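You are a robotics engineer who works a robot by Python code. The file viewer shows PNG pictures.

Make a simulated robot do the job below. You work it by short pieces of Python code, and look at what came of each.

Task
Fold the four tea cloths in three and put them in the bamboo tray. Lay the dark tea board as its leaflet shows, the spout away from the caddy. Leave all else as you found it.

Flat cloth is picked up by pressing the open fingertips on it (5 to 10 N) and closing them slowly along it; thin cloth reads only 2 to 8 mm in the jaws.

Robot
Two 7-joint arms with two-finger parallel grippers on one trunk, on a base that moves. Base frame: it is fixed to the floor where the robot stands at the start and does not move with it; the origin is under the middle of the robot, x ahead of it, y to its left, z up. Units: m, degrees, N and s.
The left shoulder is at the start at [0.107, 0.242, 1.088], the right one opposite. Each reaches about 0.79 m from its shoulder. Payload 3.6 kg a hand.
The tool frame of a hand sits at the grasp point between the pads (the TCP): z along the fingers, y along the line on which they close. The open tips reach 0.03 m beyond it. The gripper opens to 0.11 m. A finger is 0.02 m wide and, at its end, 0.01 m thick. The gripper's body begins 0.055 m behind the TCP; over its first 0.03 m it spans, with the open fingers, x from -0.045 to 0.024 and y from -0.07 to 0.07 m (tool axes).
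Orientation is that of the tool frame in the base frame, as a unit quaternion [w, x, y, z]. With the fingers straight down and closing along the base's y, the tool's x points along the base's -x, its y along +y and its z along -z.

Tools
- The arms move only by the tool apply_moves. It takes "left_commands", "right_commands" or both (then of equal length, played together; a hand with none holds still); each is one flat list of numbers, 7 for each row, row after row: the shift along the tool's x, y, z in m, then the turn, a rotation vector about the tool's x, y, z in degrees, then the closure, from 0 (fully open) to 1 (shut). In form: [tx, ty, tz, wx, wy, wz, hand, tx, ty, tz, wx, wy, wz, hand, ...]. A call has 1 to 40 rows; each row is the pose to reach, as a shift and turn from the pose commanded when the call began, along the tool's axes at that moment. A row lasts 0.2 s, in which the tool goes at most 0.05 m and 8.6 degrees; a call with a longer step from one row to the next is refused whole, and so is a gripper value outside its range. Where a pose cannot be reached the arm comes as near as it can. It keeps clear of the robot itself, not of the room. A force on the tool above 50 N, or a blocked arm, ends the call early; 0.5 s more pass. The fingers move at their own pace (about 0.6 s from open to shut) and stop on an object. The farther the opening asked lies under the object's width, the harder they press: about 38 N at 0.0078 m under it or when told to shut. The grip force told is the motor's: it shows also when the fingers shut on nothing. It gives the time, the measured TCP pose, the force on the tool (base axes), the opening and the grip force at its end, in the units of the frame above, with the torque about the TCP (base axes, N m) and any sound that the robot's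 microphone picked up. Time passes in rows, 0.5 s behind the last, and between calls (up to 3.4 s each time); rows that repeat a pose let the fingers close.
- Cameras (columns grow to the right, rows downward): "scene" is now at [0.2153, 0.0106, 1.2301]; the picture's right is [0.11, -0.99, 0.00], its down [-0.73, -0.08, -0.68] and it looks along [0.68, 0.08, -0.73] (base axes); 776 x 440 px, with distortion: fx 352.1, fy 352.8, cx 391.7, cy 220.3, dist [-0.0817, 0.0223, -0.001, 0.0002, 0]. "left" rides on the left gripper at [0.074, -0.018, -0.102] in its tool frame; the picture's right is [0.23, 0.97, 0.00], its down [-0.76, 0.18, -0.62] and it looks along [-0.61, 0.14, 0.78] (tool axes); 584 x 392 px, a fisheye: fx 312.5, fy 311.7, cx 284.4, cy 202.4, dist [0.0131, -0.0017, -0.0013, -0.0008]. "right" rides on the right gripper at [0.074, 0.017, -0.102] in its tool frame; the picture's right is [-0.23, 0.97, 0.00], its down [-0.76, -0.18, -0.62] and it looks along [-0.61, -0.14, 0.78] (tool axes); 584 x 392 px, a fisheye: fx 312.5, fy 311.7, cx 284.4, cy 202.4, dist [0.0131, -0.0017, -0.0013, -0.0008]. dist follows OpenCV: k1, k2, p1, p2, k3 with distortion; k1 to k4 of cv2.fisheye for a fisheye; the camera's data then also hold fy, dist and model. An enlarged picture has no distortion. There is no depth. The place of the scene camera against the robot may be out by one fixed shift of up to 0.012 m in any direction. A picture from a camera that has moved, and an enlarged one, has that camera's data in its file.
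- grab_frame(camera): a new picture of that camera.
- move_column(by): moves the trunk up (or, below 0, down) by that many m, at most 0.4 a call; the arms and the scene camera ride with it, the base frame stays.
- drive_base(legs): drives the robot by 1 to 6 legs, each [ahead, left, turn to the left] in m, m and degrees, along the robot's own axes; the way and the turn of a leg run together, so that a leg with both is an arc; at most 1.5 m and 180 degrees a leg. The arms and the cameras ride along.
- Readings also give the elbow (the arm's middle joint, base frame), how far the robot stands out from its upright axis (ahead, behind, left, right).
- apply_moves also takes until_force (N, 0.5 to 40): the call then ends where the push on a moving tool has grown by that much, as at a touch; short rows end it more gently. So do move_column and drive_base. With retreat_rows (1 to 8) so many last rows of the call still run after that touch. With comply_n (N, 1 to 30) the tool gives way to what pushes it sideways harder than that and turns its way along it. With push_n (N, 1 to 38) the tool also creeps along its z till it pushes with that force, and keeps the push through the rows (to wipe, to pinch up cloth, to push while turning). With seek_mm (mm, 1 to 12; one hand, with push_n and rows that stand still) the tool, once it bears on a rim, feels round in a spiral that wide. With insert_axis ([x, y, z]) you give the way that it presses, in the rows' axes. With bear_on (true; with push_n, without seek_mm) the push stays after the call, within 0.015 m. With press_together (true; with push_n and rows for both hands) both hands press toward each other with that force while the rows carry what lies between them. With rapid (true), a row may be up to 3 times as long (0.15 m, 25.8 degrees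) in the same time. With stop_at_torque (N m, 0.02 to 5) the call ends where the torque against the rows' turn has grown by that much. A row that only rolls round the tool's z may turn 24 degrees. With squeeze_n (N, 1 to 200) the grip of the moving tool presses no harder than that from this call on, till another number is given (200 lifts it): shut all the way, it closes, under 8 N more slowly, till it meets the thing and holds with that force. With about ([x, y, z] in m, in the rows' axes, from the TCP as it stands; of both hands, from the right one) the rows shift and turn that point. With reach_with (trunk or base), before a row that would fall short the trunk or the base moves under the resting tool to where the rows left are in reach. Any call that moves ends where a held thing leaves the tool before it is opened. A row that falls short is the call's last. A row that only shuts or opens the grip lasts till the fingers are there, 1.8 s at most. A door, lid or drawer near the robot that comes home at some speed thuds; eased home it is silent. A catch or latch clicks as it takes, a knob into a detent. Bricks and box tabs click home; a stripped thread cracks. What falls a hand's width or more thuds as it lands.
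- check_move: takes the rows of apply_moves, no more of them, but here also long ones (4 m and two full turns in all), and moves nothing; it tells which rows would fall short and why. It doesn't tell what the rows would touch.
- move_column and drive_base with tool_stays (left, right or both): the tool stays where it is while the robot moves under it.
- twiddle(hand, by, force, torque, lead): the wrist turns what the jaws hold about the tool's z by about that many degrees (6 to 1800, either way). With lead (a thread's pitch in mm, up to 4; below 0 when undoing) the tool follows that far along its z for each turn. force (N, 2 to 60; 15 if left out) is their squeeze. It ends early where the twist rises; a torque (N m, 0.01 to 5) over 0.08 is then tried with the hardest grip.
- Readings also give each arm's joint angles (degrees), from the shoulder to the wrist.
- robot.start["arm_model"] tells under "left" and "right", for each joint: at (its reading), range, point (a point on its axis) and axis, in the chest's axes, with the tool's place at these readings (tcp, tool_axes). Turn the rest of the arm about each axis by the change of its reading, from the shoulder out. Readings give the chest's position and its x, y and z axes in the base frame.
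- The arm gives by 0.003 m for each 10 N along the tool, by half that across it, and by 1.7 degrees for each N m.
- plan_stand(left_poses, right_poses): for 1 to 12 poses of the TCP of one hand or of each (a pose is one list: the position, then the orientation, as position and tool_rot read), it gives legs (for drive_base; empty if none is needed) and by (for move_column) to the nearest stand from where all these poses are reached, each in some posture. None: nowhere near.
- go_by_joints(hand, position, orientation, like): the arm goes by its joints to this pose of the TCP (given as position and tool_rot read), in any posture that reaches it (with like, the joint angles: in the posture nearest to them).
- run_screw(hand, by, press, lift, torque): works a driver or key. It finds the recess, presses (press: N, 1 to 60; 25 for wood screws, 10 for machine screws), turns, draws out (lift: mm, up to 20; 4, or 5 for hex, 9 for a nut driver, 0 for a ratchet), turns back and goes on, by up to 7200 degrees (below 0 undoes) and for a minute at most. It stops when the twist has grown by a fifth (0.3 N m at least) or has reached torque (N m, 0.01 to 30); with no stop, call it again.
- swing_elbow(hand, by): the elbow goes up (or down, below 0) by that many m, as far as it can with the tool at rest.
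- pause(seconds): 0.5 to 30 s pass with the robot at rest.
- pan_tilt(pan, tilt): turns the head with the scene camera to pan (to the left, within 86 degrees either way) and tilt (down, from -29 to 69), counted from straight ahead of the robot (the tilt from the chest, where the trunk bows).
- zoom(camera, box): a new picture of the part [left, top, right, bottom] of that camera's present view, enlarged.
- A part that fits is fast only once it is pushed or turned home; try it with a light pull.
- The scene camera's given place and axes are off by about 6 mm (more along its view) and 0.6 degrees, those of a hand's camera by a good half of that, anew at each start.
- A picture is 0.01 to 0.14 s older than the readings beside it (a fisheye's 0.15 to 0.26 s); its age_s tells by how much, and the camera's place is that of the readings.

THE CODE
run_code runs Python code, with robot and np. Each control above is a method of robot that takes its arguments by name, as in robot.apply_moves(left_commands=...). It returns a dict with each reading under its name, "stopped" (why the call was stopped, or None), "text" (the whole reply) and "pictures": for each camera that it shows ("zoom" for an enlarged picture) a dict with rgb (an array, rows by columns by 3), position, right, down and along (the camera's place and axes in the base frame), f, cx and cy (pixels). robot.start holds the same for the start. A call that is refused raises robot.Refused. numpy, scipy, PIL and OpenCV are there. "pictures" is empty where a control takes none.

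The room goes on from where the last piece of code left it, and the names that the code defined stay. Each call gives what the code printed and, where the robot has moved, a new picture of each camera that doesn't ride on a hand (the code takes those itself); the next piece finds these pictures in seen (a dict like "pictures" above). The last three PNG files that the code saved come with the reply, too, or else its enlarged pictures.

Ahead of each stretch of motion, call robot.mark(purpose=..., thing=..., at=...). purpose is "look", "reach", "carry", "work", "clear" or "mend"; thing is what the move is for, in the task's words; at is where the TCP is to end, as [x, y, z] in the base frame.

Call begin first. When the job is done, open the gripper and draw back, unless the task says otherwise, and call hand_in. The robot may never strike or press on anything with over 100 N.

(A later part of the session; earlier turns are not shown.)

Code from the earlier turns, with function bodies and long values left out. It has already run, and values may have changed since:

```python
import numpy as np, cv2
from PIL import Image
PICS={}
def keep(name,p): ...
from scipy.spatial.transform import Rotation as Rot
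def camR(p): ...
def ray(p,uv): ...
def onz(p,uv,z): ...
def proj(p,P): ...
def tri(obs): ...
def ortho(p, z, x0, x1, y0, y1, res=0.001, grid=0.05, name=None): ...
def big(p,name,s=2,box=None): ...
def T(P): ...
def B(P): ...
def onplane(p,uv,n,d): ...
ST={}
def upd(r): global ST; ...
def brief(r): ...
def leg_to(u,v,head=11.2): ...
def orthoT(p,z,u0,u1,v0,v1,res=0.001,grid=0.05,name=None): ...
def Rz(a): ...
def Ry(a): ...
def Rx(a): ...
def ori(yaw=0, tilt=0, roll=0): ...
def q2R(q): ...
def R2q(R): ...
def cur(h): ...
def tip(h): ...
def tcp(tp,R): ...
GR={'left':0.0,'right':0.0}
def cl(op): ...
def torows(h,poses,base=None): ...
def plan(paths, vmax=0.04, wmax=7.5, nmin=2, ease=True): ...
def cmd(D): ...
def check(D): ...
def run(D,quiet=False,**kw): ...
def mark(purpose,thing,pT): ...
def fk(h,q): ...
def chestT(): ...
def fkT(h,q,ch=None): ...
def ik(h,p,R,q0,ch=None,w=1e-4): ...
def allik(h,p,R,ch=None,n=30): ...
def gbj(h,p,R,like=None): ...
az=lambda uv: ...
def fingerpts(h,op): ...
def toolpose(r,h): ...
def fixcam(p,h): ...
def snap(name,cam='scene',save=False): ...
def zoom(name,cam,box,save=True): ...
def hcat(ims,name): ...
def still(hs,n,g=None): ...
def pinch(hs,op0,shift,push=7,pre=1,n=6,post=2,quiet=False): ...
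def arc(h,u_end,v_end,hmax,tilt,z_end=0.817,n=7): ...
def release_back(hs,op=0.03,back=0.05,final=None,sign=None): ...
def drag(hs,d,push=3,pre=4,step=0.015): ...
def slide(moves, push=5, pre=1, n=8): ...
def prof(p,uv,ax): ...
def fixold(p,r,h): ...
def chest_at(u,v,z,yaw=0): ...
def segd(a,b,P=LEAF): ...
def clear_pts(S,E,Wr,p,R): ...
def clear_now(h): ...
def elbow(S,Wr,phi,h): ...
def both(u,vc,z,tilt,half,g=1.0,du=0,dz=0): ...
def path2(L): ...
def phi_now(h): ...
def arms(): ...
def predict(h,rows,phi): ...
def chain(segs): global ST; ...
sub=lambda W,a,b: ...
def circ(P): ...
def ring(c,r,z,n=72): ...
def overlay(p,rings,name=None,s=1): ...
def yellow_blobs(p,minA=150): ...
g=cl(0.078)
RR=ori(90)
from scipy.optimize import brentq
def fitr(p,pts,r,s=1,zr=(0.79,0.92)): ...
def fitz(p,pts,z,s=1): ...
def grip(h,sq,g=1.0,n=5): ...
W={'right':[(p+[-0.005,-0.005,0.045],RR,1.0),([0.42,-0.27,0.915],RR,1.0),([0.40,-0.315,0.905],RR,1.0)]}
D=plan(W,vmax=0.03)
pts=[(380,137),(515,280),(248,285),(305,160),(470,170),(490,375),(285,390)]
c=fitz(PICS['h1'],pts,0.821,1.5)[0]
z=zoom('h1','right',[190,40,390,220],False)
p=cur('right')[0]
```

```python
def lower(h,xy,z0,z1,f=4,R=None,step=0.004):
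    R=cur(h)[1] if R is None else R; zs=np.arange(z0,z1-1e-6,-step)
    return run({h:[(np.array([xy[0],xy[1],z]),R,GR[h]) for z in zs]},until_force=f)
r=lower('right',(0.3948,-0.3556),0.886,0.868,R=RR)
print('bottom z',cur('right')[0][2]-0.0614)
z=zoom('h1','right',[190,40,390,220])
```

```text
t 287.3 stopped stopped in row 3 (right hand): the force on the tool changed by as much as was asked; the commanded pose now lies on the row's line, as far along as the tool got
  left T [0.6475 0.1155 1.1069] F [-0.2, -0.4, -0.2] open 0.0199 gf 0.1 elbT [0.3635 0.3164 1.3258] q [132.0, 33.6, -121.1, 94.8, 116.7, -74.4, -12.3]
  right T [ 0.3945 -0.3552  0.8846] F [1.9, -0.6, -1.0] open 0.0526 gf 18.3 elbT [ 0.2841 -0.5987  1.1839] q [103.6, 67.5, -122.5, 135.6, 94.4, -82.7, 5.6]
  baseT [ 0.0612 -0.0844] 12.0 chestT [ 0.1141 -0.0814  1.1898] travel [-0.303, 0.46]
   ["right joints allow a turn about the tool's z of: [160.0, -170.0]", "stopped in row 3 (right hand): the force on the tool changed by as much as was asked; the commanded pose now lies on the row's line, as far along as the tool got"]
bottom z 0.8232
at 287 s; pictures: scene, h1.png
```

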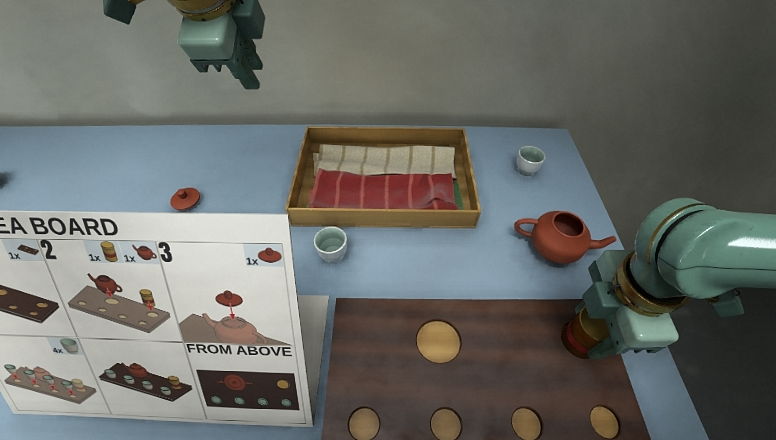

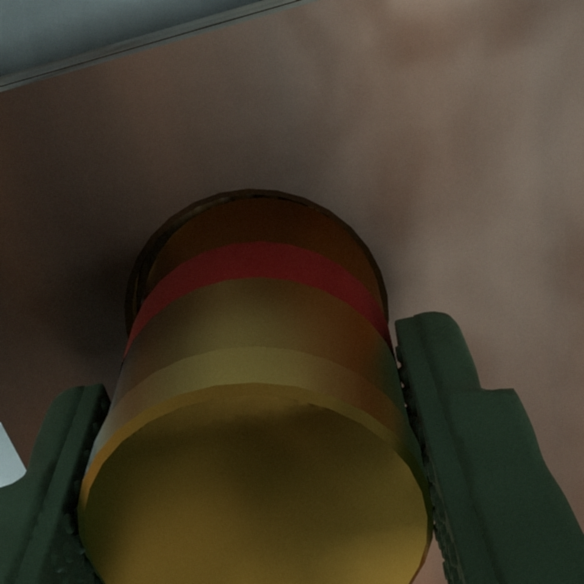

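```python
r=lower('right',(0.3964,-0.3556),0.8855,0.868,R=RR,step=0.0035)
print('bottom z',cur('right')[0][2]-0.0614)
z=zoom('h1','right',[190,40,390,220])
```

```text
t 288.5 stopped stopped in row 3 (right hand): the force on the tool changed by as much as was asked; the commanded pose now lies on the row's line, as far along as the tool got
  left T [0.6473 0.1157 1.1071] F [-0.4, -0.1, -0.2] open 0.0199 gf 0.0 elbT [0.3635 0.3164 1.3258] q [132.0, 33.6, -121.1, 94.8, 116.7, -74.4, -12.3]
  right T [ 0.3961 -0.3556  0.8843] F [0.0, -0.2, 0.4] open 0.0526 gf 18.5 elbT [ 0.2839 -0.5995  1.1842] q [103.5, 67.6, -122.2, 134.8, 95.4, -82.2, 4.2]
  baseT [ 0.0612 -0.0844] 12.0 chestT [ 0.1138 -0.0812  1.1899] travel [-0.303, 0.46]
   ["right joints allow a turn about the tool's z of: [160.0, -170.0]", "stopped in row 3 (right hand): the force on the tool changed by as much as was asked; the commanded pose now lies on the row's line, as far along as the tool got"]
bottom z 0.8229
at 288 s; pictures: scene, h1.png
```

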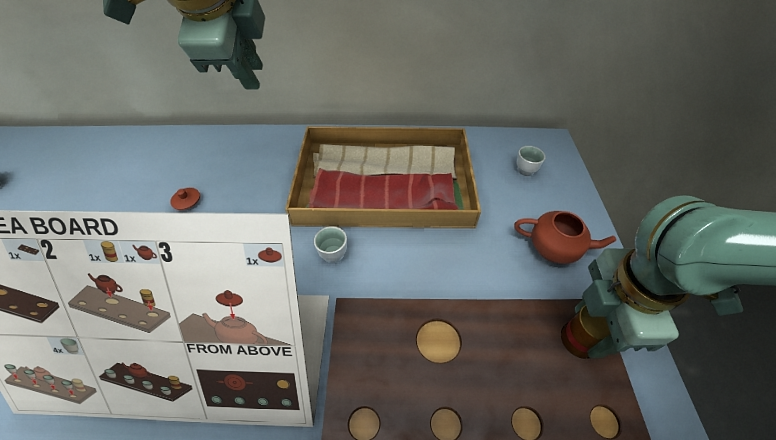

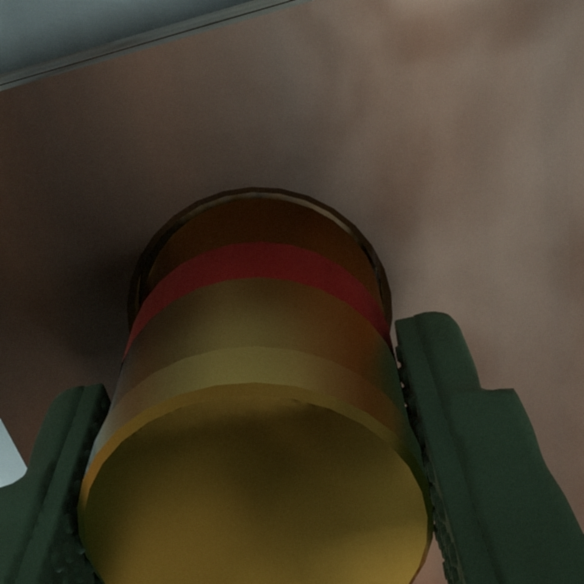

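```python
z=zoom('h2','right',[200,20,584,330],False)
hcat([orthoT(z,0.823,0.22,0.48,-0.43,-0.22,res=0.0004,grid=0.01)],'a')
zoom('b','scene',[545,290,650,380]); print(ST['right_ft_torque'])
```

```text
[0.01, 0.07, 0.01]
at 288 s; pictures: a.png, b.png
```

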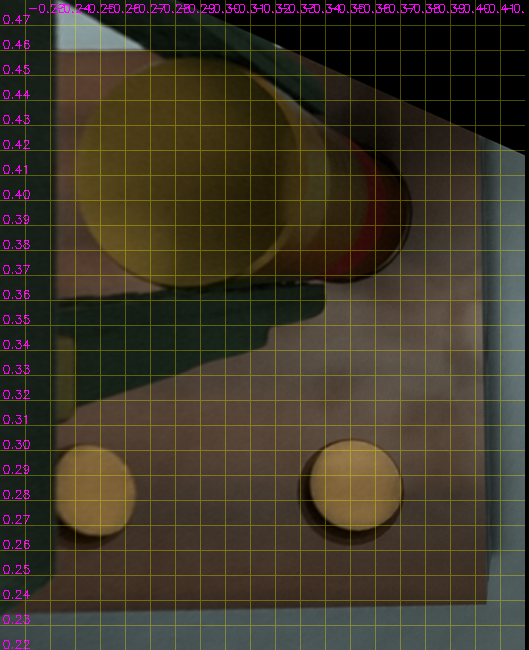

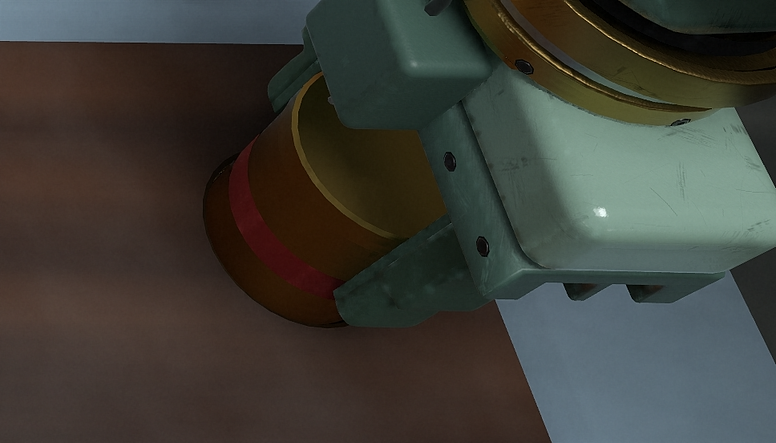

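```python
C=PICS['cad1']; Zs=PICS['b']
def zof(p,uv,c,r):
    return brentq(lambda z:np.linalg.norm(T(onz(p,uv,z))[:2]-c)-r,0.78,0.86)
cc=np.array([0.5268,-0.1128]); zl=zof(C,(556,306),cc,0.0257); zb=zof(C,(552,338),cc,0.0257); print('band low edge above bottom',zl-zb,zb)
band=[(232,172),(229,200),(238,235),(262,268),(295,290),(333,299)]
for zb2 in(0.815,0.822,0.829):
    c,r,e=fitz(Zs,band,zb2+zl-zb); c2,r2,e2=fitz(Zs,[(208,183),(203,210),(213,252),(245,295),(290,320),(335,327)],zb2)
    print(zb2,'band',c,round(r,4),'visible base line',c2,round(r2,4))
c,r,e=fitz(Zs,band,0.822+zl-zb)
overlay(Zs,[ring(c,r,0.822+zl-zb),ring(c,r,0.822)],'a',s=1.5);
```

```text
band low edge above bottom 0.022215942279144585 0.8041121216871997
0.815 band [ 0.3982 -0.3493] 0.0237 visible base line [ 0.4009 -0.3553] 0.0279
0.822 band [ 0.3957 -0.3454] 0.0233 visible base line [ 0.3984 -0.3515] 0.0275
0.829 band [ 0.3932 -0.3415] 0.023 visible base line [ 0.396  -0.3477] 0.0271
at 288 s; pictures: a.png
```

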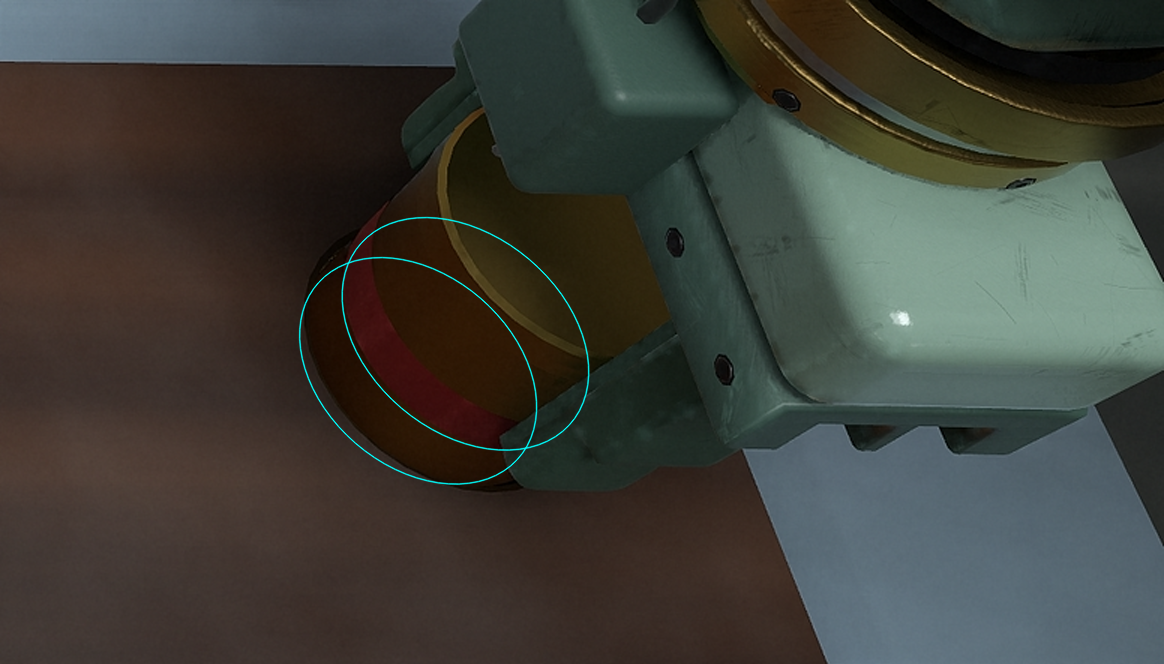

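```python
ZB=0.829; ZF=0.8225
p,_=cur('right'); g=cl(0.075); RP=ori(71)
mark('clear','caddy',p+[0,0,0.08])
run({'right':[(p,RR,g)]*3},quiet=True,squeeze_n=200)
W={'right':[(p+[0,0,0.045],RR,g),(p+[0.02,0,0.08],RR,g/2),([0.53,-0.368,0.955],ori(75),0.0),([0.578,-0.372,0.915],RP,0.0)]}
D=plan(W,vmax=0.03); c=check(D); print(c)
if 'every' in c:
    mark('reach','teapot',[0.578,-0.372,0.848]); run(D)
    z=zoom('h1','right',[120,0,460,270],False)
    overlay(z,[ring((0.58,-0.371),0.028,0.863),ring((0.58,-0.371),0.048,0.832)],'a',s=1.5)
    zoom('b','scene',[530,280,660,380])
```

```text
every row is in reach
t 292.4 stopped None
  left T [0.6476 0.1156 1.107 ] F [-0.3, -0.3, -0.5] open 0.0199 gf 0.0 elbT [0.3635 0.3164 1.3258] q [131.9, 33.6, -121.1, 94.8, 116.6, -74.3, -12.3]
  right T [ 0.5781 -0.3718  0.9148] F [0.4, -0.1, 0.2] open 0.1098 gf 0.1 elbT [ 0.3619 -0.5398  1.2009] q [105.0, 49.6, -114.6, 94.4, 117.0, -83.5, -2.4]
  baseT [ 0.0612 -0.0844] 12.0 chestT [ 0.1142 -0.0812  1.1898] travel [-0.303, 0.46]
   ["right joints allow a turn about the tool's z of: [180.0, -170.0]"]
at 292 s; pictures: scene, a.png, b.png
```

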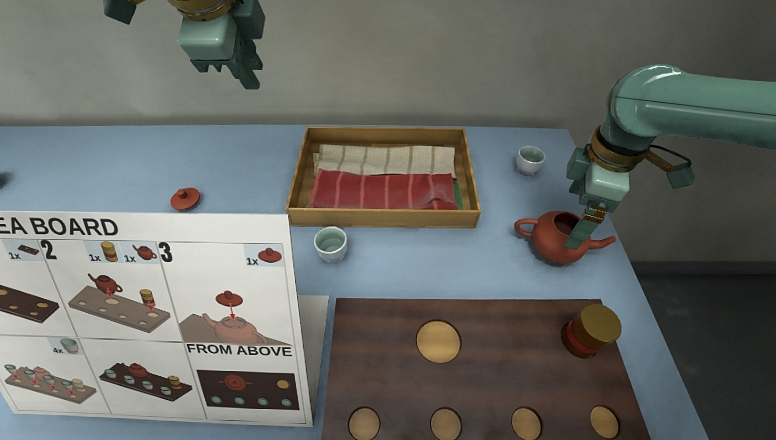

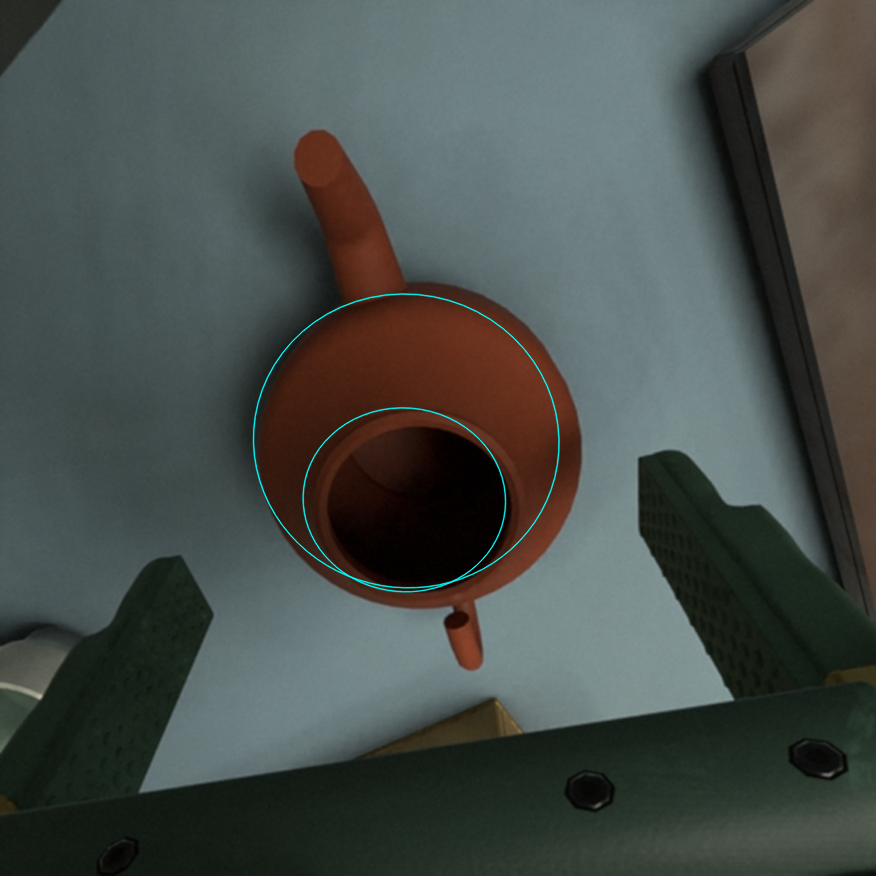

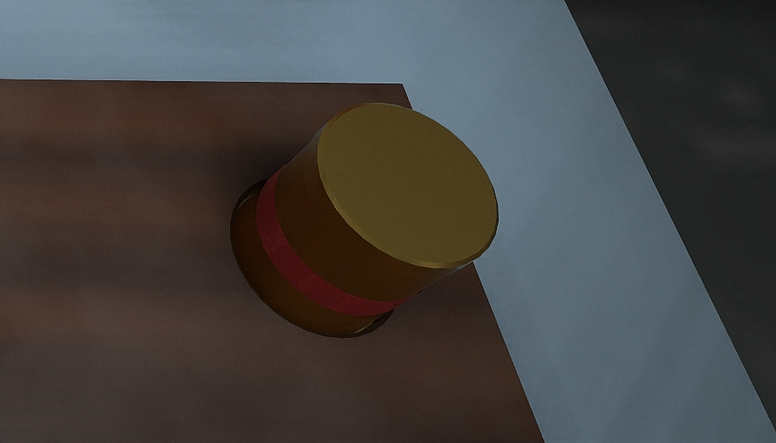

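```python
H=PICS['h1']; sc=lambda pts:(np.array(pts,float)+0.5)/1.5-0.5
rim=[(316,503),(522,503),(418,411),(345,437),(492,438),(495,570),(345,572)]
for z in(0.860,0.864): print('rim',z,fitz(H,rim,z,1.5))
body=[(255,440),(582,445),(430,282),(415,608),(302,330),(535,330),(535,560),(300,557)]
for z in(0.830,0.836): print('body',z,fitz(H,body,z,1.5))
X,e=tri([(H,sc([(318,158)])[0]),(PICS['pot1'],(540,314))]); print('spout tip',T(X),e)
sp=T(onz(H,sc([(318,158)]),0.857)); hd=T(onz(H,sc([(470,660)]),0.835)); c=fitz(H,rim,0.862,1.5)[0]
print(sp,hd,np.degrees(np.arctan2(*(sp[:2]-c)[::-1])),np.degrees(np.arctan2(*(sp[:2]-hd[:2])[::-1])))
```

```text
rim 0.86 (array([ 0.5784, -0.3658]), np.float64(0.029592825143891895), 0.00040365919039639375)
rim 0.864 (array([ 0.5773, -0.3676]), np.float64(0.028836026612278808), 0.00039333612454480263)
body 0.83 (array([ 0.5788, -0.3654]), np.float64(0.053543266155112186), 0.0012667217305558018)
body 0.836 (array([ 0.5774, -0.3676]), np.float64(0.05181986832324302), 0.0012259497410842743)
spout tip [ 0.5534 -0.4442  0.8585] [0.0013343179575400386, 0.0013343179575400277]
[ 0.5526 -0.4452  0.857 ] [ 0.6029 -0.2898  0.835 ] -107.86056726445898 -107.95240939524551
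at 292 s; pictures: none, as the robot has not moved
```

```python
RP=ori(72); c=np.array([0.5775,-0.367])
D=plan({'right':[([c[0],c[1],0.895],RP,0.0),([c[0],c[1],0.847],RP,0.0)]},vmax=0.012)
r=run(D,until_force=6)
if not r['stopped']:
    r=grip('right',24,n=4)
z=zoom('h1','right',[120,0,460,290],False); p=cur('right')[0]
overlay(z,[ring(p,0.0285,0.863),ring(p,0.051,0.836)],'a',s=1.5); zoom('b','scene',[495,170,650,290]);
```

```text
t 295.6 stopped None
  left T [0.6476 0.1157 1.1068] F [-0.3, -0.2, -0.4] open 0.0199 gf 0.0 elbT [0.3635 0.3164 1.3258] q [131.9, 33.6, -121.1, 94.8, 116.7, -74.3, -12.3]
  right T [ 0.5772 -0.3673  0.8465] F [0.7, 0.0, -0.4] open 0.1098 gf 0.0 elbT [ 0.3724 -0.5283  1.165 ] q [95.7, 46.9, -114.1, 90.0, 108.7, -75.2, -5.9]
  baseT [ 0.0612 -0.0844] 12.0 chestT [ 0.1143 -0.0812  1.1898] travel [-0.303, 0.46]
   ["right joints allow a turn about the tool's z of: [190.0, -170.0]"]
t 297.4 stopped None
  left T [0.6476 0.1156 1.1069] F [-0.4, -0.2, -0.5] open 0.0199 gf 0.0 elbT [0.3635 0.3164 1.3258] q [131.9, 33.6, -121.1, 94.8, 116.7, -74.3, -12.3]
  right T [ 0.5772 -0.3674  0.8467] F [0.2, -0.2, -0.1] open 0.0935 gf 22.8 elbT [ 0.3724 -0.5283  1.165 ] q [95.7, 46.9, -114.1, 90.0, 108.8, -75.3, -6.0]
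  baseT [ 0.0612 -0.0844] 12.0 chestT [ 0.1143 -0.0812  1.1898] travel [-0.303, 0.46]
   ["right joints allow a turn about the tool's z of: [190.0, -170.0]"]
at 297 s; pictures: scene, a.png, b.png
```

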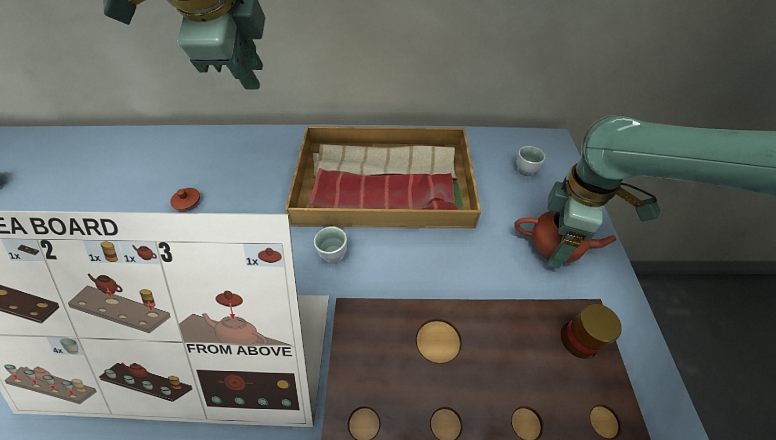

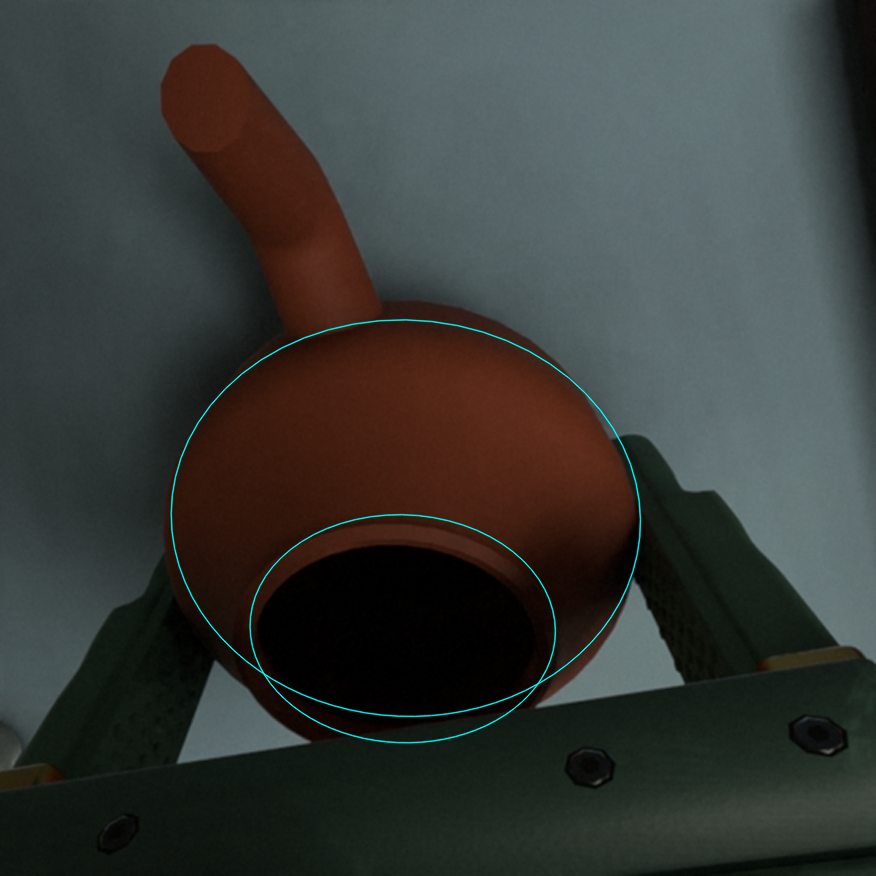

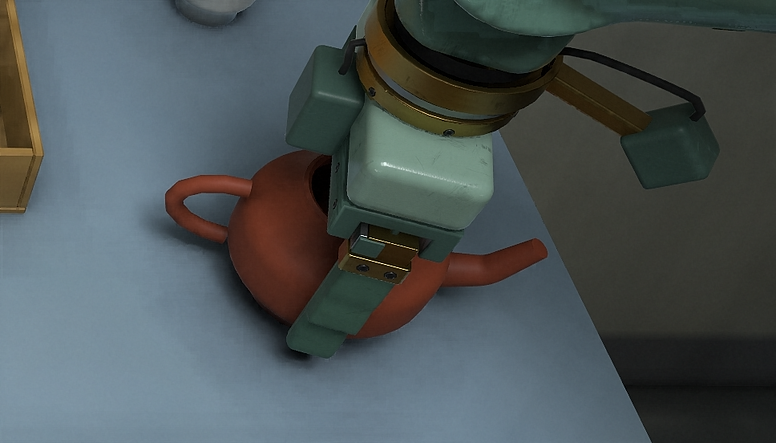

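```python
def torows(h,poses,base=None):
    p0,R0=base or cur(h); out=[]; prev=np.zeros(3)
    for p,R,g in poses:
        rv=Rot.from_matrix(R0.T@R).as_rotvec(degrees=True); n=np.linalg.norm(rv)
        if n>1e-6:
            alt=rv-360*rv/n
            if np.linalg.norm(alt-prev)<np.linalg.norm(rv-prev): rv=alt
        prev=rv; out+=list(R0.T@(np.array(p)-p0))+list(rv)+[g]
    return [float(x) for x in out]
p=cur('right')[0]
W={'right':[(p+[0,0,0.05],RP,1.0),([0.555,-0.335,0.93],ori(115),1.0),([0.49,-0.255,0.93],ori(185),1.0),([0.425,-0.21,0.925],ori(245),1.0),([0.40,-0.203,0.912],ori(270),1.0)]}
D=plan(W,vmax=0.025,wmax=7.8); c=check(D); print(len(D['right']),c)
if 'every' in c:
    mark('carry','teapot',[0.398,-0.146,0.868]); run(D); arms()
    z=zoom('h1','right',[120,0,460,290],False); p=cur('right')[0]
    overlay(z,[ring(p,0.0285,p[2]+0.0193),ring((0.397,-0.144),0.0325,ZB)],'a',s=1.5); zoom('b','scene',[390,240,560,400])
```

```text
29 every row is in reach
t 303.7 stopped None
  left T [0.6477 0.1158 1.1067] F [-0.2, -0.2, -0.1] open 0.0199 gf 0.0 elbT [0.3635 0.3164 1.3258] q [132.0, 33.6, -121.1, 94.8, 116.7, -74.4, -12.3]
  right T [ 0.4003 -0.2029  0.9126] F [0.6, 0.0, -1.7] open 0.0935 gf 22.5 elbT [ 0.3986 -0.4897  1.1429] q [89.6, 38.4, -99.3, 131.4, 106.3, -100.6, -143.7]
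  baseT [ 0.0612 -0.0844] 12.0 chestT [ 0.1144 -0.0811  1.1895] travel [-0.303, 0.46]
   ["right joints allow a turn about the tool's z of: [320.0, -30.0]"]
  clear 0.116 0.111 phi 27.1 0.9
at 304 s; pictures: scene, a.png, b.png
```

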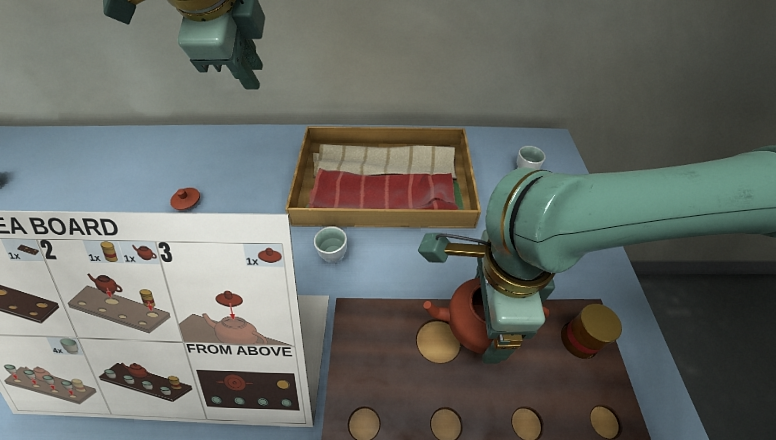

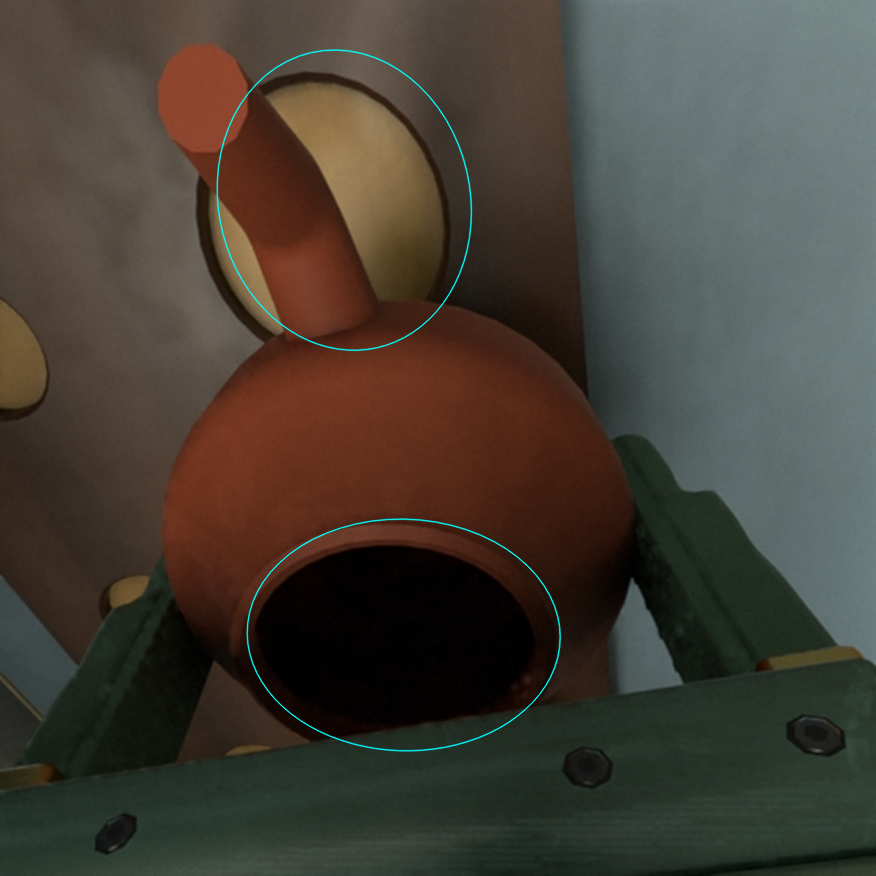

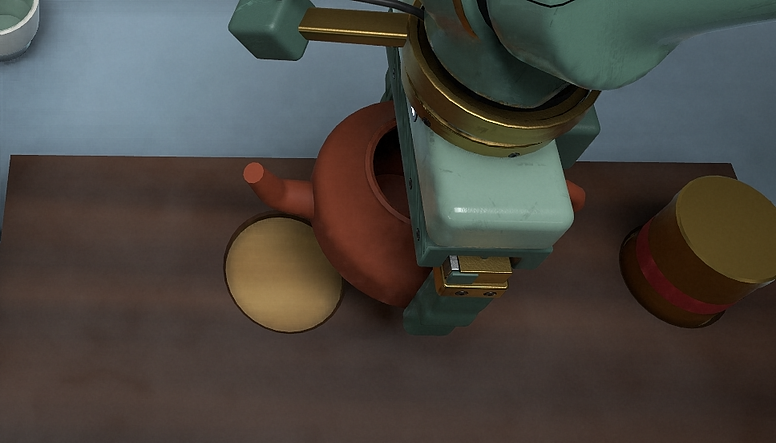

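```python
H=PICS['h1']; pts=[(320,72),(380,92),(430,150),(451,225),(443,295),(197,210),(210,275),(245,322),(270,79)]
print(fitz(H,pts,ZB,1.5),fitz(H,pts,ZB-0.004,1.5))
p,R=cur('right'); print(p,R[:,2])
print('mouth',fitz(H,[(257,632),(535,640),(390,546),(300,570),(485,572),(500,700),(300,703)],p[2]+0.0193,1.5))
c=fitz(H,pts,ZB,1.5)[0]+[0.001,0]; RQ=ori(270)
run(plan({'right':[([c[0],c[1]-0.01,0.902],RQ,1.0),([c[0],c[1],0.882],RQ,1.0)]},vmax=0.015),quiet=True)
print(cur('right')[0],c)
r=lower('right',c,0.879,0.860,R=RQ,step=0.003); print('bottom z',cur('right')[0][2]-0.0457,r['right_ft_torque'])
z=zoom('h1','right',[120,0,460,290]); zoom('b','scene',[370,260,530,400]);
```

```text
(array([ 0.3909, -0.1471]), np.float64(0.03315931958908016), 0.0006991421526857666) (array([ 0.3903, -0.1475]), np.float64(0.033875508059618364), 0.0007142425092461976)
[ 0.4003 -0.2029  0.9126] [-0.0028  0.0003 -1.    ]
mouth (array([ 0.3989, -0.2027]), np.float64(0.024308761528500106), 0.0011598041544166743)
[ 0.3913 -0.1469  0.8817] [ 0.3919 -0.1471]
t 306.9 stopped stopped in row 4 (right hand): the force on the tool changed by as much as was asked; the commanded pose now lies on the row's line, as far along as the tool got
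  left T [0.6475 0.1157 1.1068] F [0.0, -0.2, 0.1] open 0.0199 gf 0.1 elbT [0.3635 0.3164 1.3258] q [132.0, 33.6, -121.1, 94.8, 116.7, -74.4, -12.3]
  right T [ 0.3918 -0.1473  0.875 ] F [0.3, 0.0, -1.8] open 0.0935 gf 23.2 elbT [ 0.4213 -0.4309  1.113 ] q [84.9, 26.3, -101.9, 124.5, 100.2, -99.4, -137.8]
  baseT [ 0.0612 -0.0844] 12.0 chestT [ 0.1142 -0.0812  1.1895] travel [-0.303, 0.46]
   ["right joints allow a turn about the tool's z of: [310.0, -30.0]", "stopped in row 4 (right hand): the force on the tool changed by as much as was asked; the commanded pose now lies on the row's line, as far along as the tool got"]
bottom z 0.8293 [0.0, 0.04, 0.0]
at 307 s; pictures: scene, h1.png, b.png
```

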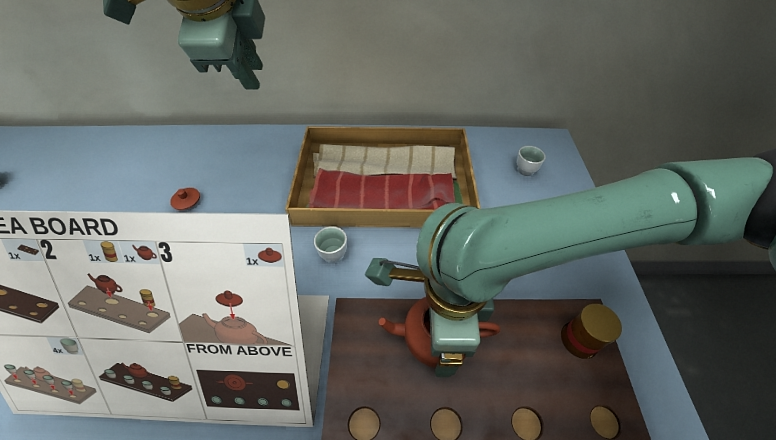

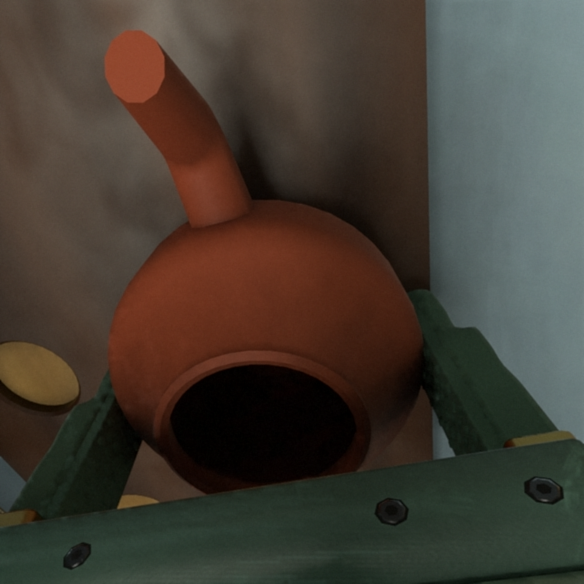

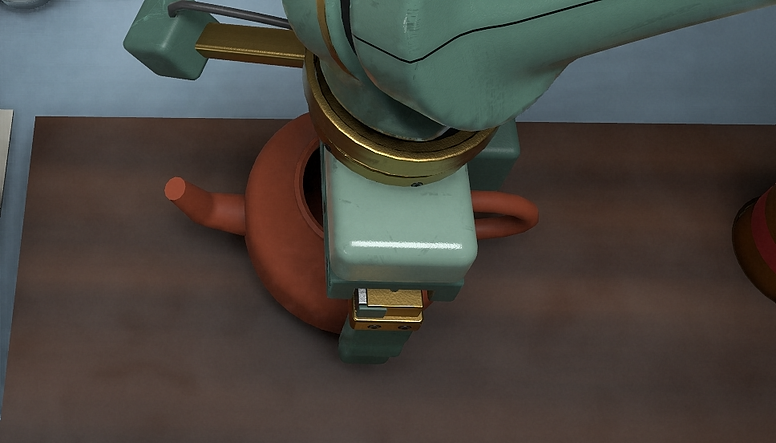

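```python
rc=[(132+100,205),(262+100,66),(425+100,220),(285+100,358),(170+100,105),(375+100,105),(385+100,320),(175+100,315)]
print('recess',fitz(PICS['rc1'],rc,0.829),fitz(PICS['rc1'],rc,0.832))
Z=PICS['b']; 
t0=PICS['pot1']
# same features before the lift (table) and now
for nm,uv0,uv1,dz in [('spout',(540,314),(175,189),None)]:
    pass
for z in(0.884,0.888): print('spout',z,T(onz(Z,(175,189),z)))
print('handle outer',T(onz(Z,(539,216),0.864)),'handle top/bottom',T(onz(Z,(490,200),0.876)),T(onz(Z,(490,232),0.845)))
print('rim arc',fitz(Z,[(316,150),(301,168),(296,188),(301,213),(322,238)],0.892))
print('body',fitz(Z,[(300,117),(262,152),(246,205),(252,255),(285,305),(335,332)],0.862))
print('table: rim',fitz(t0,[(343,257),(380,233),(425,248),(447,286),(412,313),(365,297)],0.865),'spout',T(onz(t0,(540,314),0.858)),'handle',T(onz(t0,(228,274),0.836)))
zoom('c','scene',[400,285,480,385]);
```

```text
recess (array([ 0.3961, -0.1438]), np.float64(0.03292233784019599), 0.0009488283542179801) (array([ 0.3951, -0.1434]), np.float64(0.03272163267149158), 0.000943043991153858)
spout 0.884 [ 0.4004 -0.0644  0.884 ]
spout 0.888 [ 0.3988 -0.0645  0.888 ]
handle outer [ 0.3985 -0.223   0.864 ] handle top/bottom [ 0.4007 -0.1995  0.876 ] [ 0.398  -0.2056  0.845 ]
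rim arc (array([ 0.3966, -0.1385]), np.float64(0.023457301404892026), 1.5916372192392725e-05)
body (array([ 0.399 , -0.1469]), np.float64(0.05244138167176451), 0.0006448195722169106)
table: rim (array([ 0.5775, -0.369 ]), np.float64(0.02773226908504064), 0.0003158252459472474) spout [ 0.5549 -0.4439  0.858 ] handle [ 0.5967 -0.2888  0.836 ]
at 307 s; pictures: c.png
```

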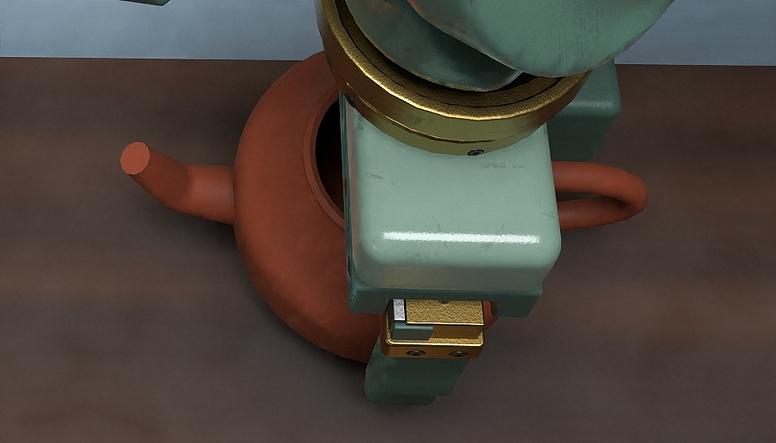

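```python
print(cur('right'), cur('left'))
snap('s0','scene'); snap('r0','right')
```

```text
(array([ 0.3918, -0.1473,  0.875 ]), array([[ 0.0001,  1.    ,  0.0013],
       [ 1.    , -0.0001, -0.0015],
       [-0.0015,  0.0013, -1.    ]])) (array([0.6475, 0.1157, 1.1068]), array([[ 0.0006,  0.9072,  0.4208],
       [ 1.    , -0.0014,  0.0016],
       [ 0.002 ,  0.4208, -0.9072]]))
at 307 s; pictures: none, as the robot has not moved
```

```python
p=PICS['s0']
c=proj(p,np.array([[0.395,-0.145,0.85]]))[0]; print(c)
zoom('a1','scene',[c[0]-75,c[1]-55,c[0]+75,c[1]+55])
Image.fromarray(PICS['r0']['rgb']).resize((1168,784),Image.BICUBIC).save('r0.png')
Image.fromarray(PICS['s0']['rgb']).resize((1552,880),Image.BICUBIC).save('s0.png')
print({k:v for k,v in ST.items() if k not in('pictures','text')})
```

```text
[499.1723 362.2075]
{'stopped': "stopped in row 4 (right hand): the force on the tool changed by as much as was asked; the commanded pose now lies on the row's line, as far along as the tool got", 't': 306.9, 'left_position': [0.6127, 0.2393, 1.1068], 'left_tool_rot': [0.136, 0.62, 0.754, 0.167], 'left_wrist_force': [0.0, -0.2, 0.1], 'left_ft_torque': [0.02, 0.01, 0.0], 'left_opening': 0.0199, 'left_finger_force': 0.1, 'left_joint angles': [132.0, 33.6, -121.1, 94.8, 116.7, -74.4, -12.3], 'left_elbow': [0.2951, 0.381, 1.3258], 'right_position': [0.4129, -0.0684, 0.875], 'right_tool_rot': [0.001, 0.635, 0.773, 0.0], 'right_wrist_force': [0.3, 0.0, -1.8], 'right_ft_torque': [0.0, 0.04, 0.0], 'right_opening': 0.0935, 'right_finger_force': 23.2, 'right_joint angles': [84.9, 26.3, -101.9, 124.5, 100.2, -99.4, -137.8], 'right_elbow': [0.497, -0.3409, 1.113], 'trunk travel left (down, up)': [-0.303, 0.46], 'robot x, y, heading': [0.0764, -0.0709, 12.0], 'stands out': [0.62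, 0.29, 0.47, 0.42], 'chest position': [0.1278, -0.0575, 1.1895], 'chest axes': [[0.9674, 0.2072, -0.1454], [-0.2094, 0.9778, 0.0001], [0.1422, 0.0304, 0.9894]], 'head pan, tilt': [0.0, 52.0], "left joints allow a turn about the tool's z of": [170.0, -200.0], "right joints allow a turn about the tool's z of": [310.0, -30.0], 'cut short': 'leg 1', 'left_mean force': [-0.27, -0.31, -0.49], 'right_mean force': [0.56, -0.03, -0.01], 'stopped in row 3 (left hand)': 'the held thing left the tool; the commanded pose is now the measured one', 'right hand out of reach, approached as far as the arm can': "row 5 (row 5: the arm would meet the robot's body; short by 0.012 m and 0.0 degrees)", 'left hand out of reach, approached as far as the arm can': 'row 1', 'stopped in row 3 (right hand)': "the force on the tool changed by as much as was asked; the commanded pose now lies on the row's line, as far along as the tool got", 'stopped in row 4 (right hand)': "the force on the tool changed by as much as was asked; the commanded pose now lies on the row's line, as far along as the tool got"}
at 307 s; pictures: a1.png, r0.png, s0.png
```

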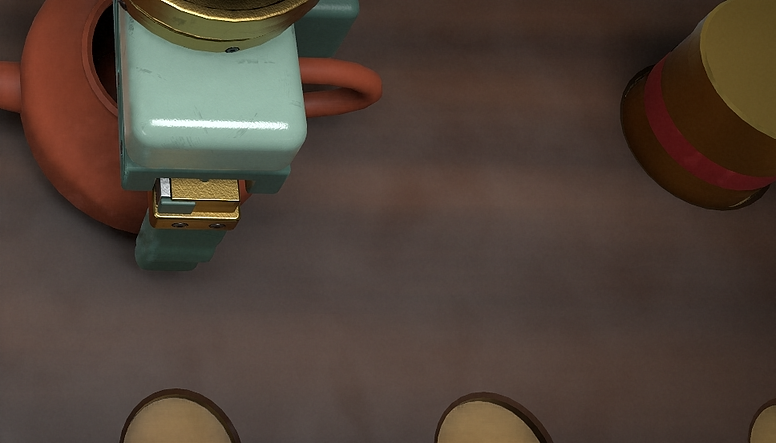

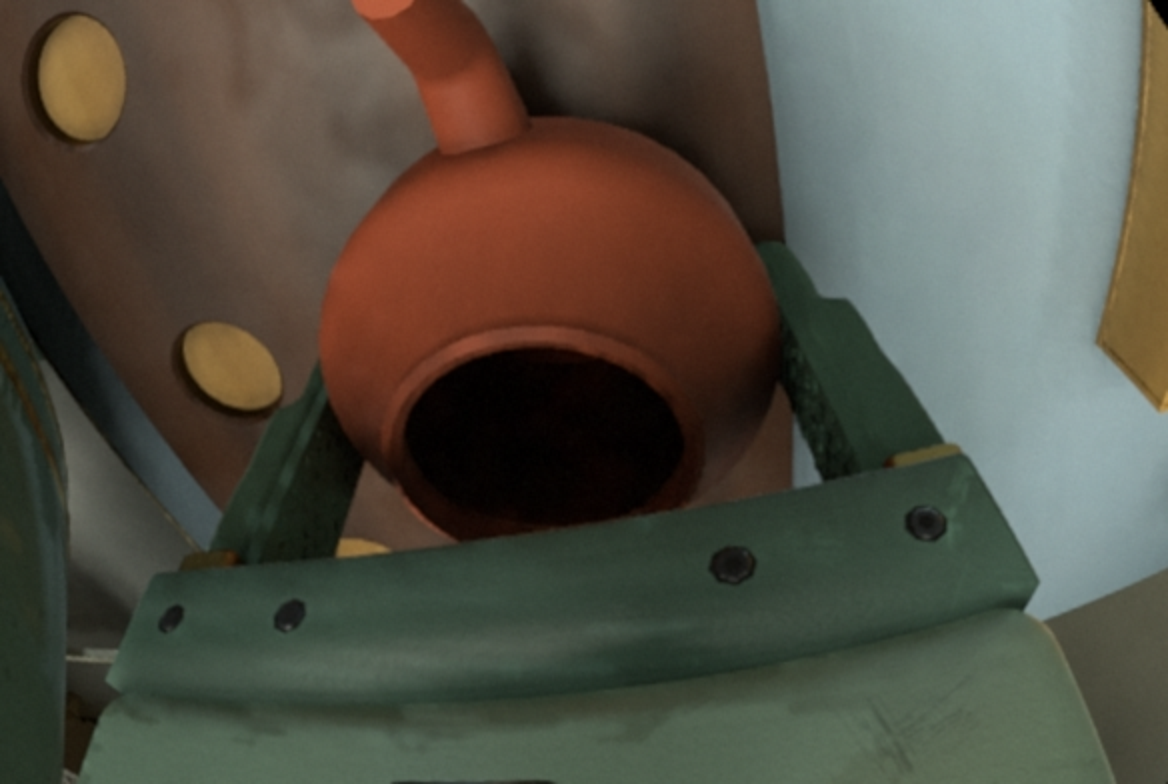

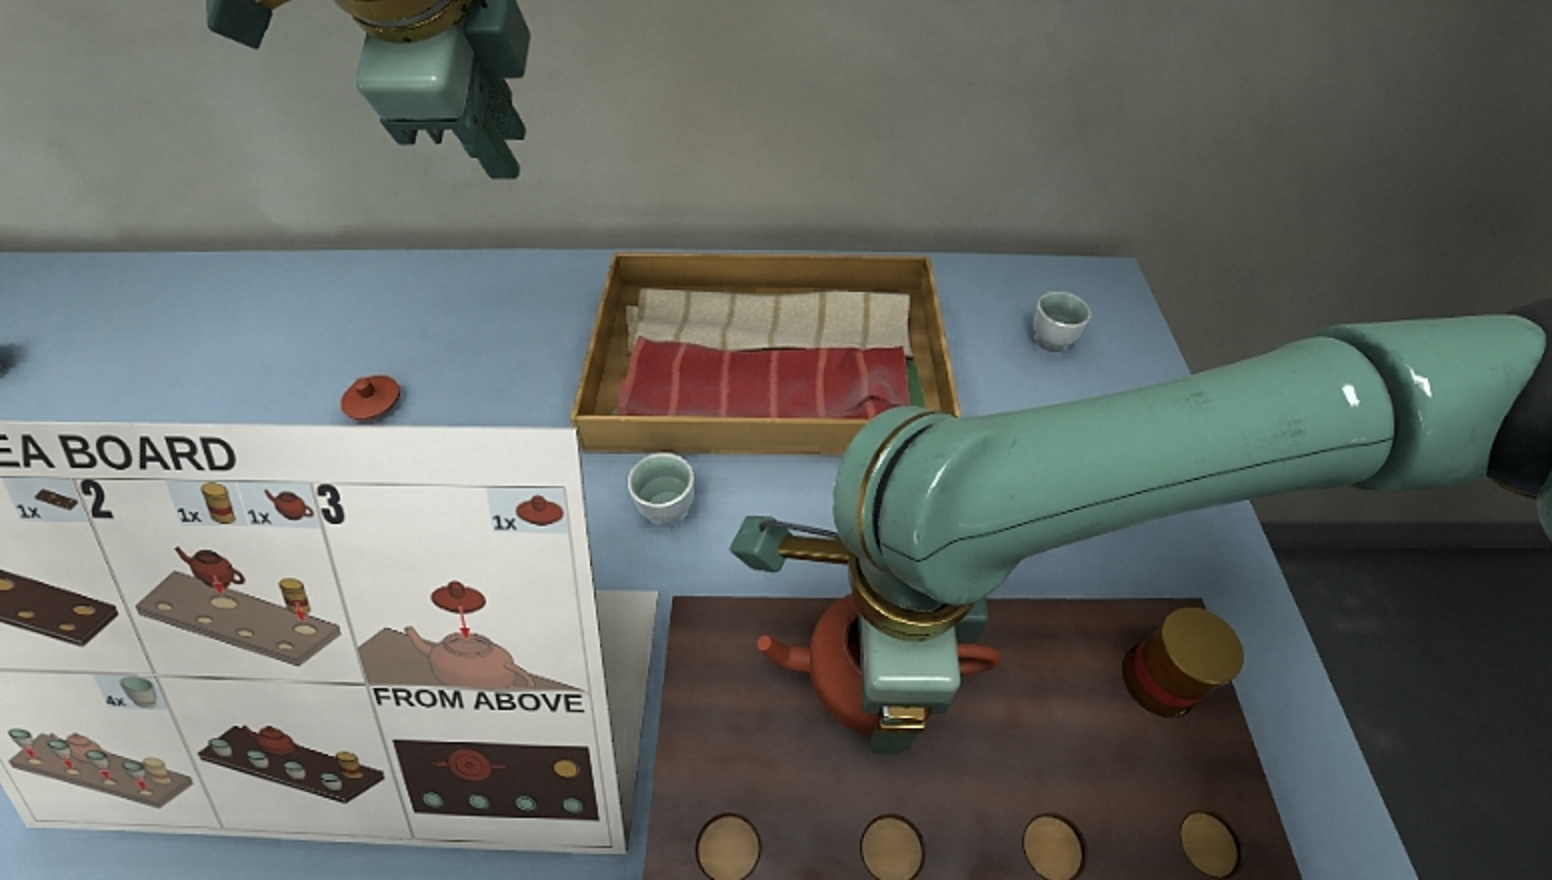

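```python
mark('carry','teapot',[0.389,-0.146,0.869])
r=run(still(['right'],5),push_n=5)
print(r['text'][:900])
F=T(np.array(r['right_wrist_force'])); M=T(np.array(r['right_ft_torque'])); print(F,M,cur('right')[0])
```

```text
t 308.1 stopped None
  left T [0.6473 0.1156 1.1069] F [-0.1, -0.2, -0.1] open 0.0199 gf 0.1 elbT [0.3635 0.3164 1.3258] q [132.0, 33.6, -121.1, 94.8, 116.7, -74.4, -12.3]
  right T [ 0.3918 -0.1477  0.8746] F [-0.2, -2.3, 2.7] open 0.0935 gf 22.7 elbT [ 0.421  -0.4321  1.1122] q [84.7, 26.5, -101.8, 124.5, 100.0, -99.2, -138.1]
  baseT [ 0.0612 -0.0844] 12.0 chestT [ 0.114  -0.0813  1.1895] travel [-0.303, 0.46]
   ["right joints allow a turn about the tool's z of: [310.0, -30.0]"]
t: 308.1
left_position: [0.6125, 0.2391, 1.1069]
left_tool_rot: [0.136, 0.62, 0.754, 0.167]
left_wrist_force: [-0.1, -0.2, -0.1]
left_mean force: [-0.02, -0.21, -0.16]
left_ft_torque: [0.03, -0.01, 0.0]
left_opening: 0.0199
left_finger_force: 0.1
left_joint angles: [132.0, 33.6, -121.1, 94.8, 116.7, -74.4, -12.3]
left_elbow: [0.2951, 0.381, 1.3258]
right_position: [0.413, -0.0688, 0.8746]
right_tool_rot: [0.001, 0.635, 0.773, 0.001]
right_wrist_force: [-0.2, -2.3, 2.7]
right_mean force: [-0.06, -1.92, 2.05]
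right_ft_torque: [0.07, 0.07, 0.01]
right_opening: 0.0935
right_finger_force: 22.7
right_joint angles: [84.7, 26.5, -101.8, 124.5, 100.0, -99.2, -138.1]
right_elbow: [0.4969, -0.3421, 1.1122]
right joints allow a turn about the tool's z of: [310.0, -30.0]
trunk travel left (down, up): [-0.303, 0.46]
robot x, y, heading: [0.0764, -0.0709, 12.0]
stands out: [0.62, 0.29, 0.47, 0.42]
ches
[-0.6429 -2.2173  2.7   ] [0.0823 0.0551 0.01  ] [ 0.3918 -0.1477  0.8746]
at 308 s; pictures: scene
```

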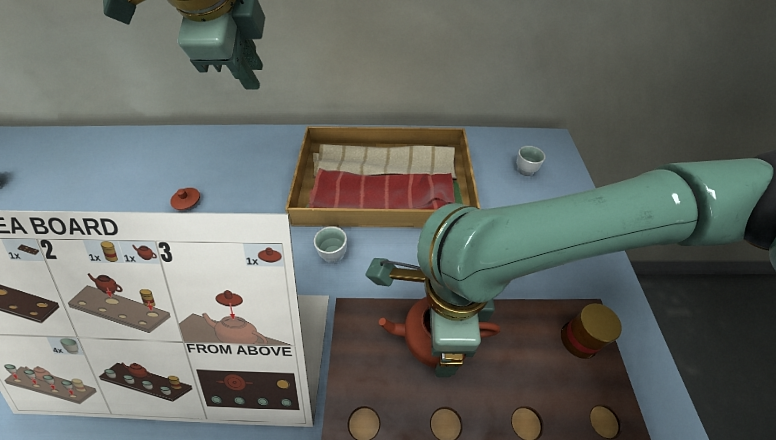

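```python
p0,R0=cur('right')
rows=[(p0+np.array([-0.0008,-0.0027,0])*min(1,(i+1)/4),R0,GR['right']) for i in range(8)]
r=run({'right':rows},push_n=5)
F=T(np.array(r['right_wrist_force'])); M=T(np.array(r['right_ft_torque'])); print(F,M,cur('right')[0])
print([l for l in r['text'].split('\n') if 'push' in l or 'sound' in l or 'went' in l])
```

```text
t 309.9 stopped None
  left T [0.6477 0.1158 1.1067] F [-0.1, -0.1, -0.2] open 0.0199 gf 0.1 elbT [0.3635 0.3164 1.3258] q [132.0, 33.6, -121.1, 94.8, 116.7, -74.4, -12.3]
  right T [ 0.3913 -0.1496  0.8692] F [2.2, -0.2, 3.8] open 0.0935 gf 23.0 elbT [ 0.42   -0.433   1.1091] q [84.0, 26.7, -102.1, 124.2, 99.3, -98.9, -138.7]
  baseT [ 0.0612 -0.0844] 12.0 chestT [ 0.1144 -0.0812  1.1896] travel [-0.303, 0.46]
   ["right joints allow a turn about the tool's z of: [310.0, -30.0]"]
[ 2.1193 -0.6235  3.8   ] [-0.0239  0.1882  0.01  ] [ 0.3913 -0.1496  0.8692]
[]
at 310 s; pictures: scene
```

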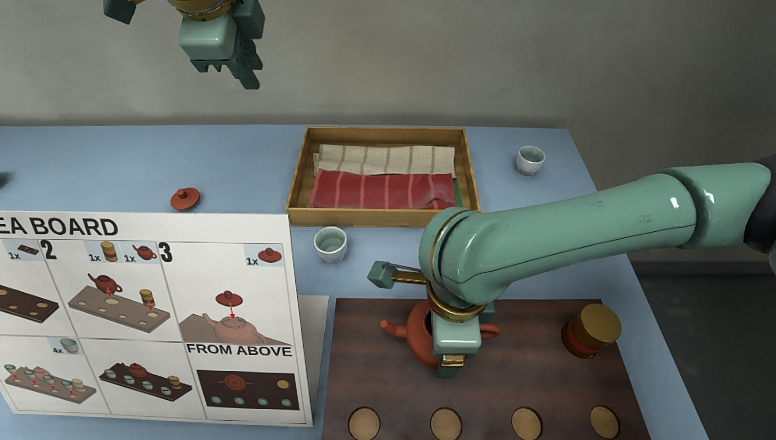

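```python
p=snap('s1')
ims=[]
for nm,c in (('lid',[0.665,0.335,0.81]),('c1',[0.554,0.027,0.825]),('c2',[0.769,-0.357,0.825])):
    x=proj(p,np.array([c]))[0]; zoom('z_'+nm,'scene',[x[0]-44,x[1]-25,x[0]+44,x[1]+25])
```

```text
at 310 s; pictures: z_lid.png, z_c1.png, z_c2.png
```

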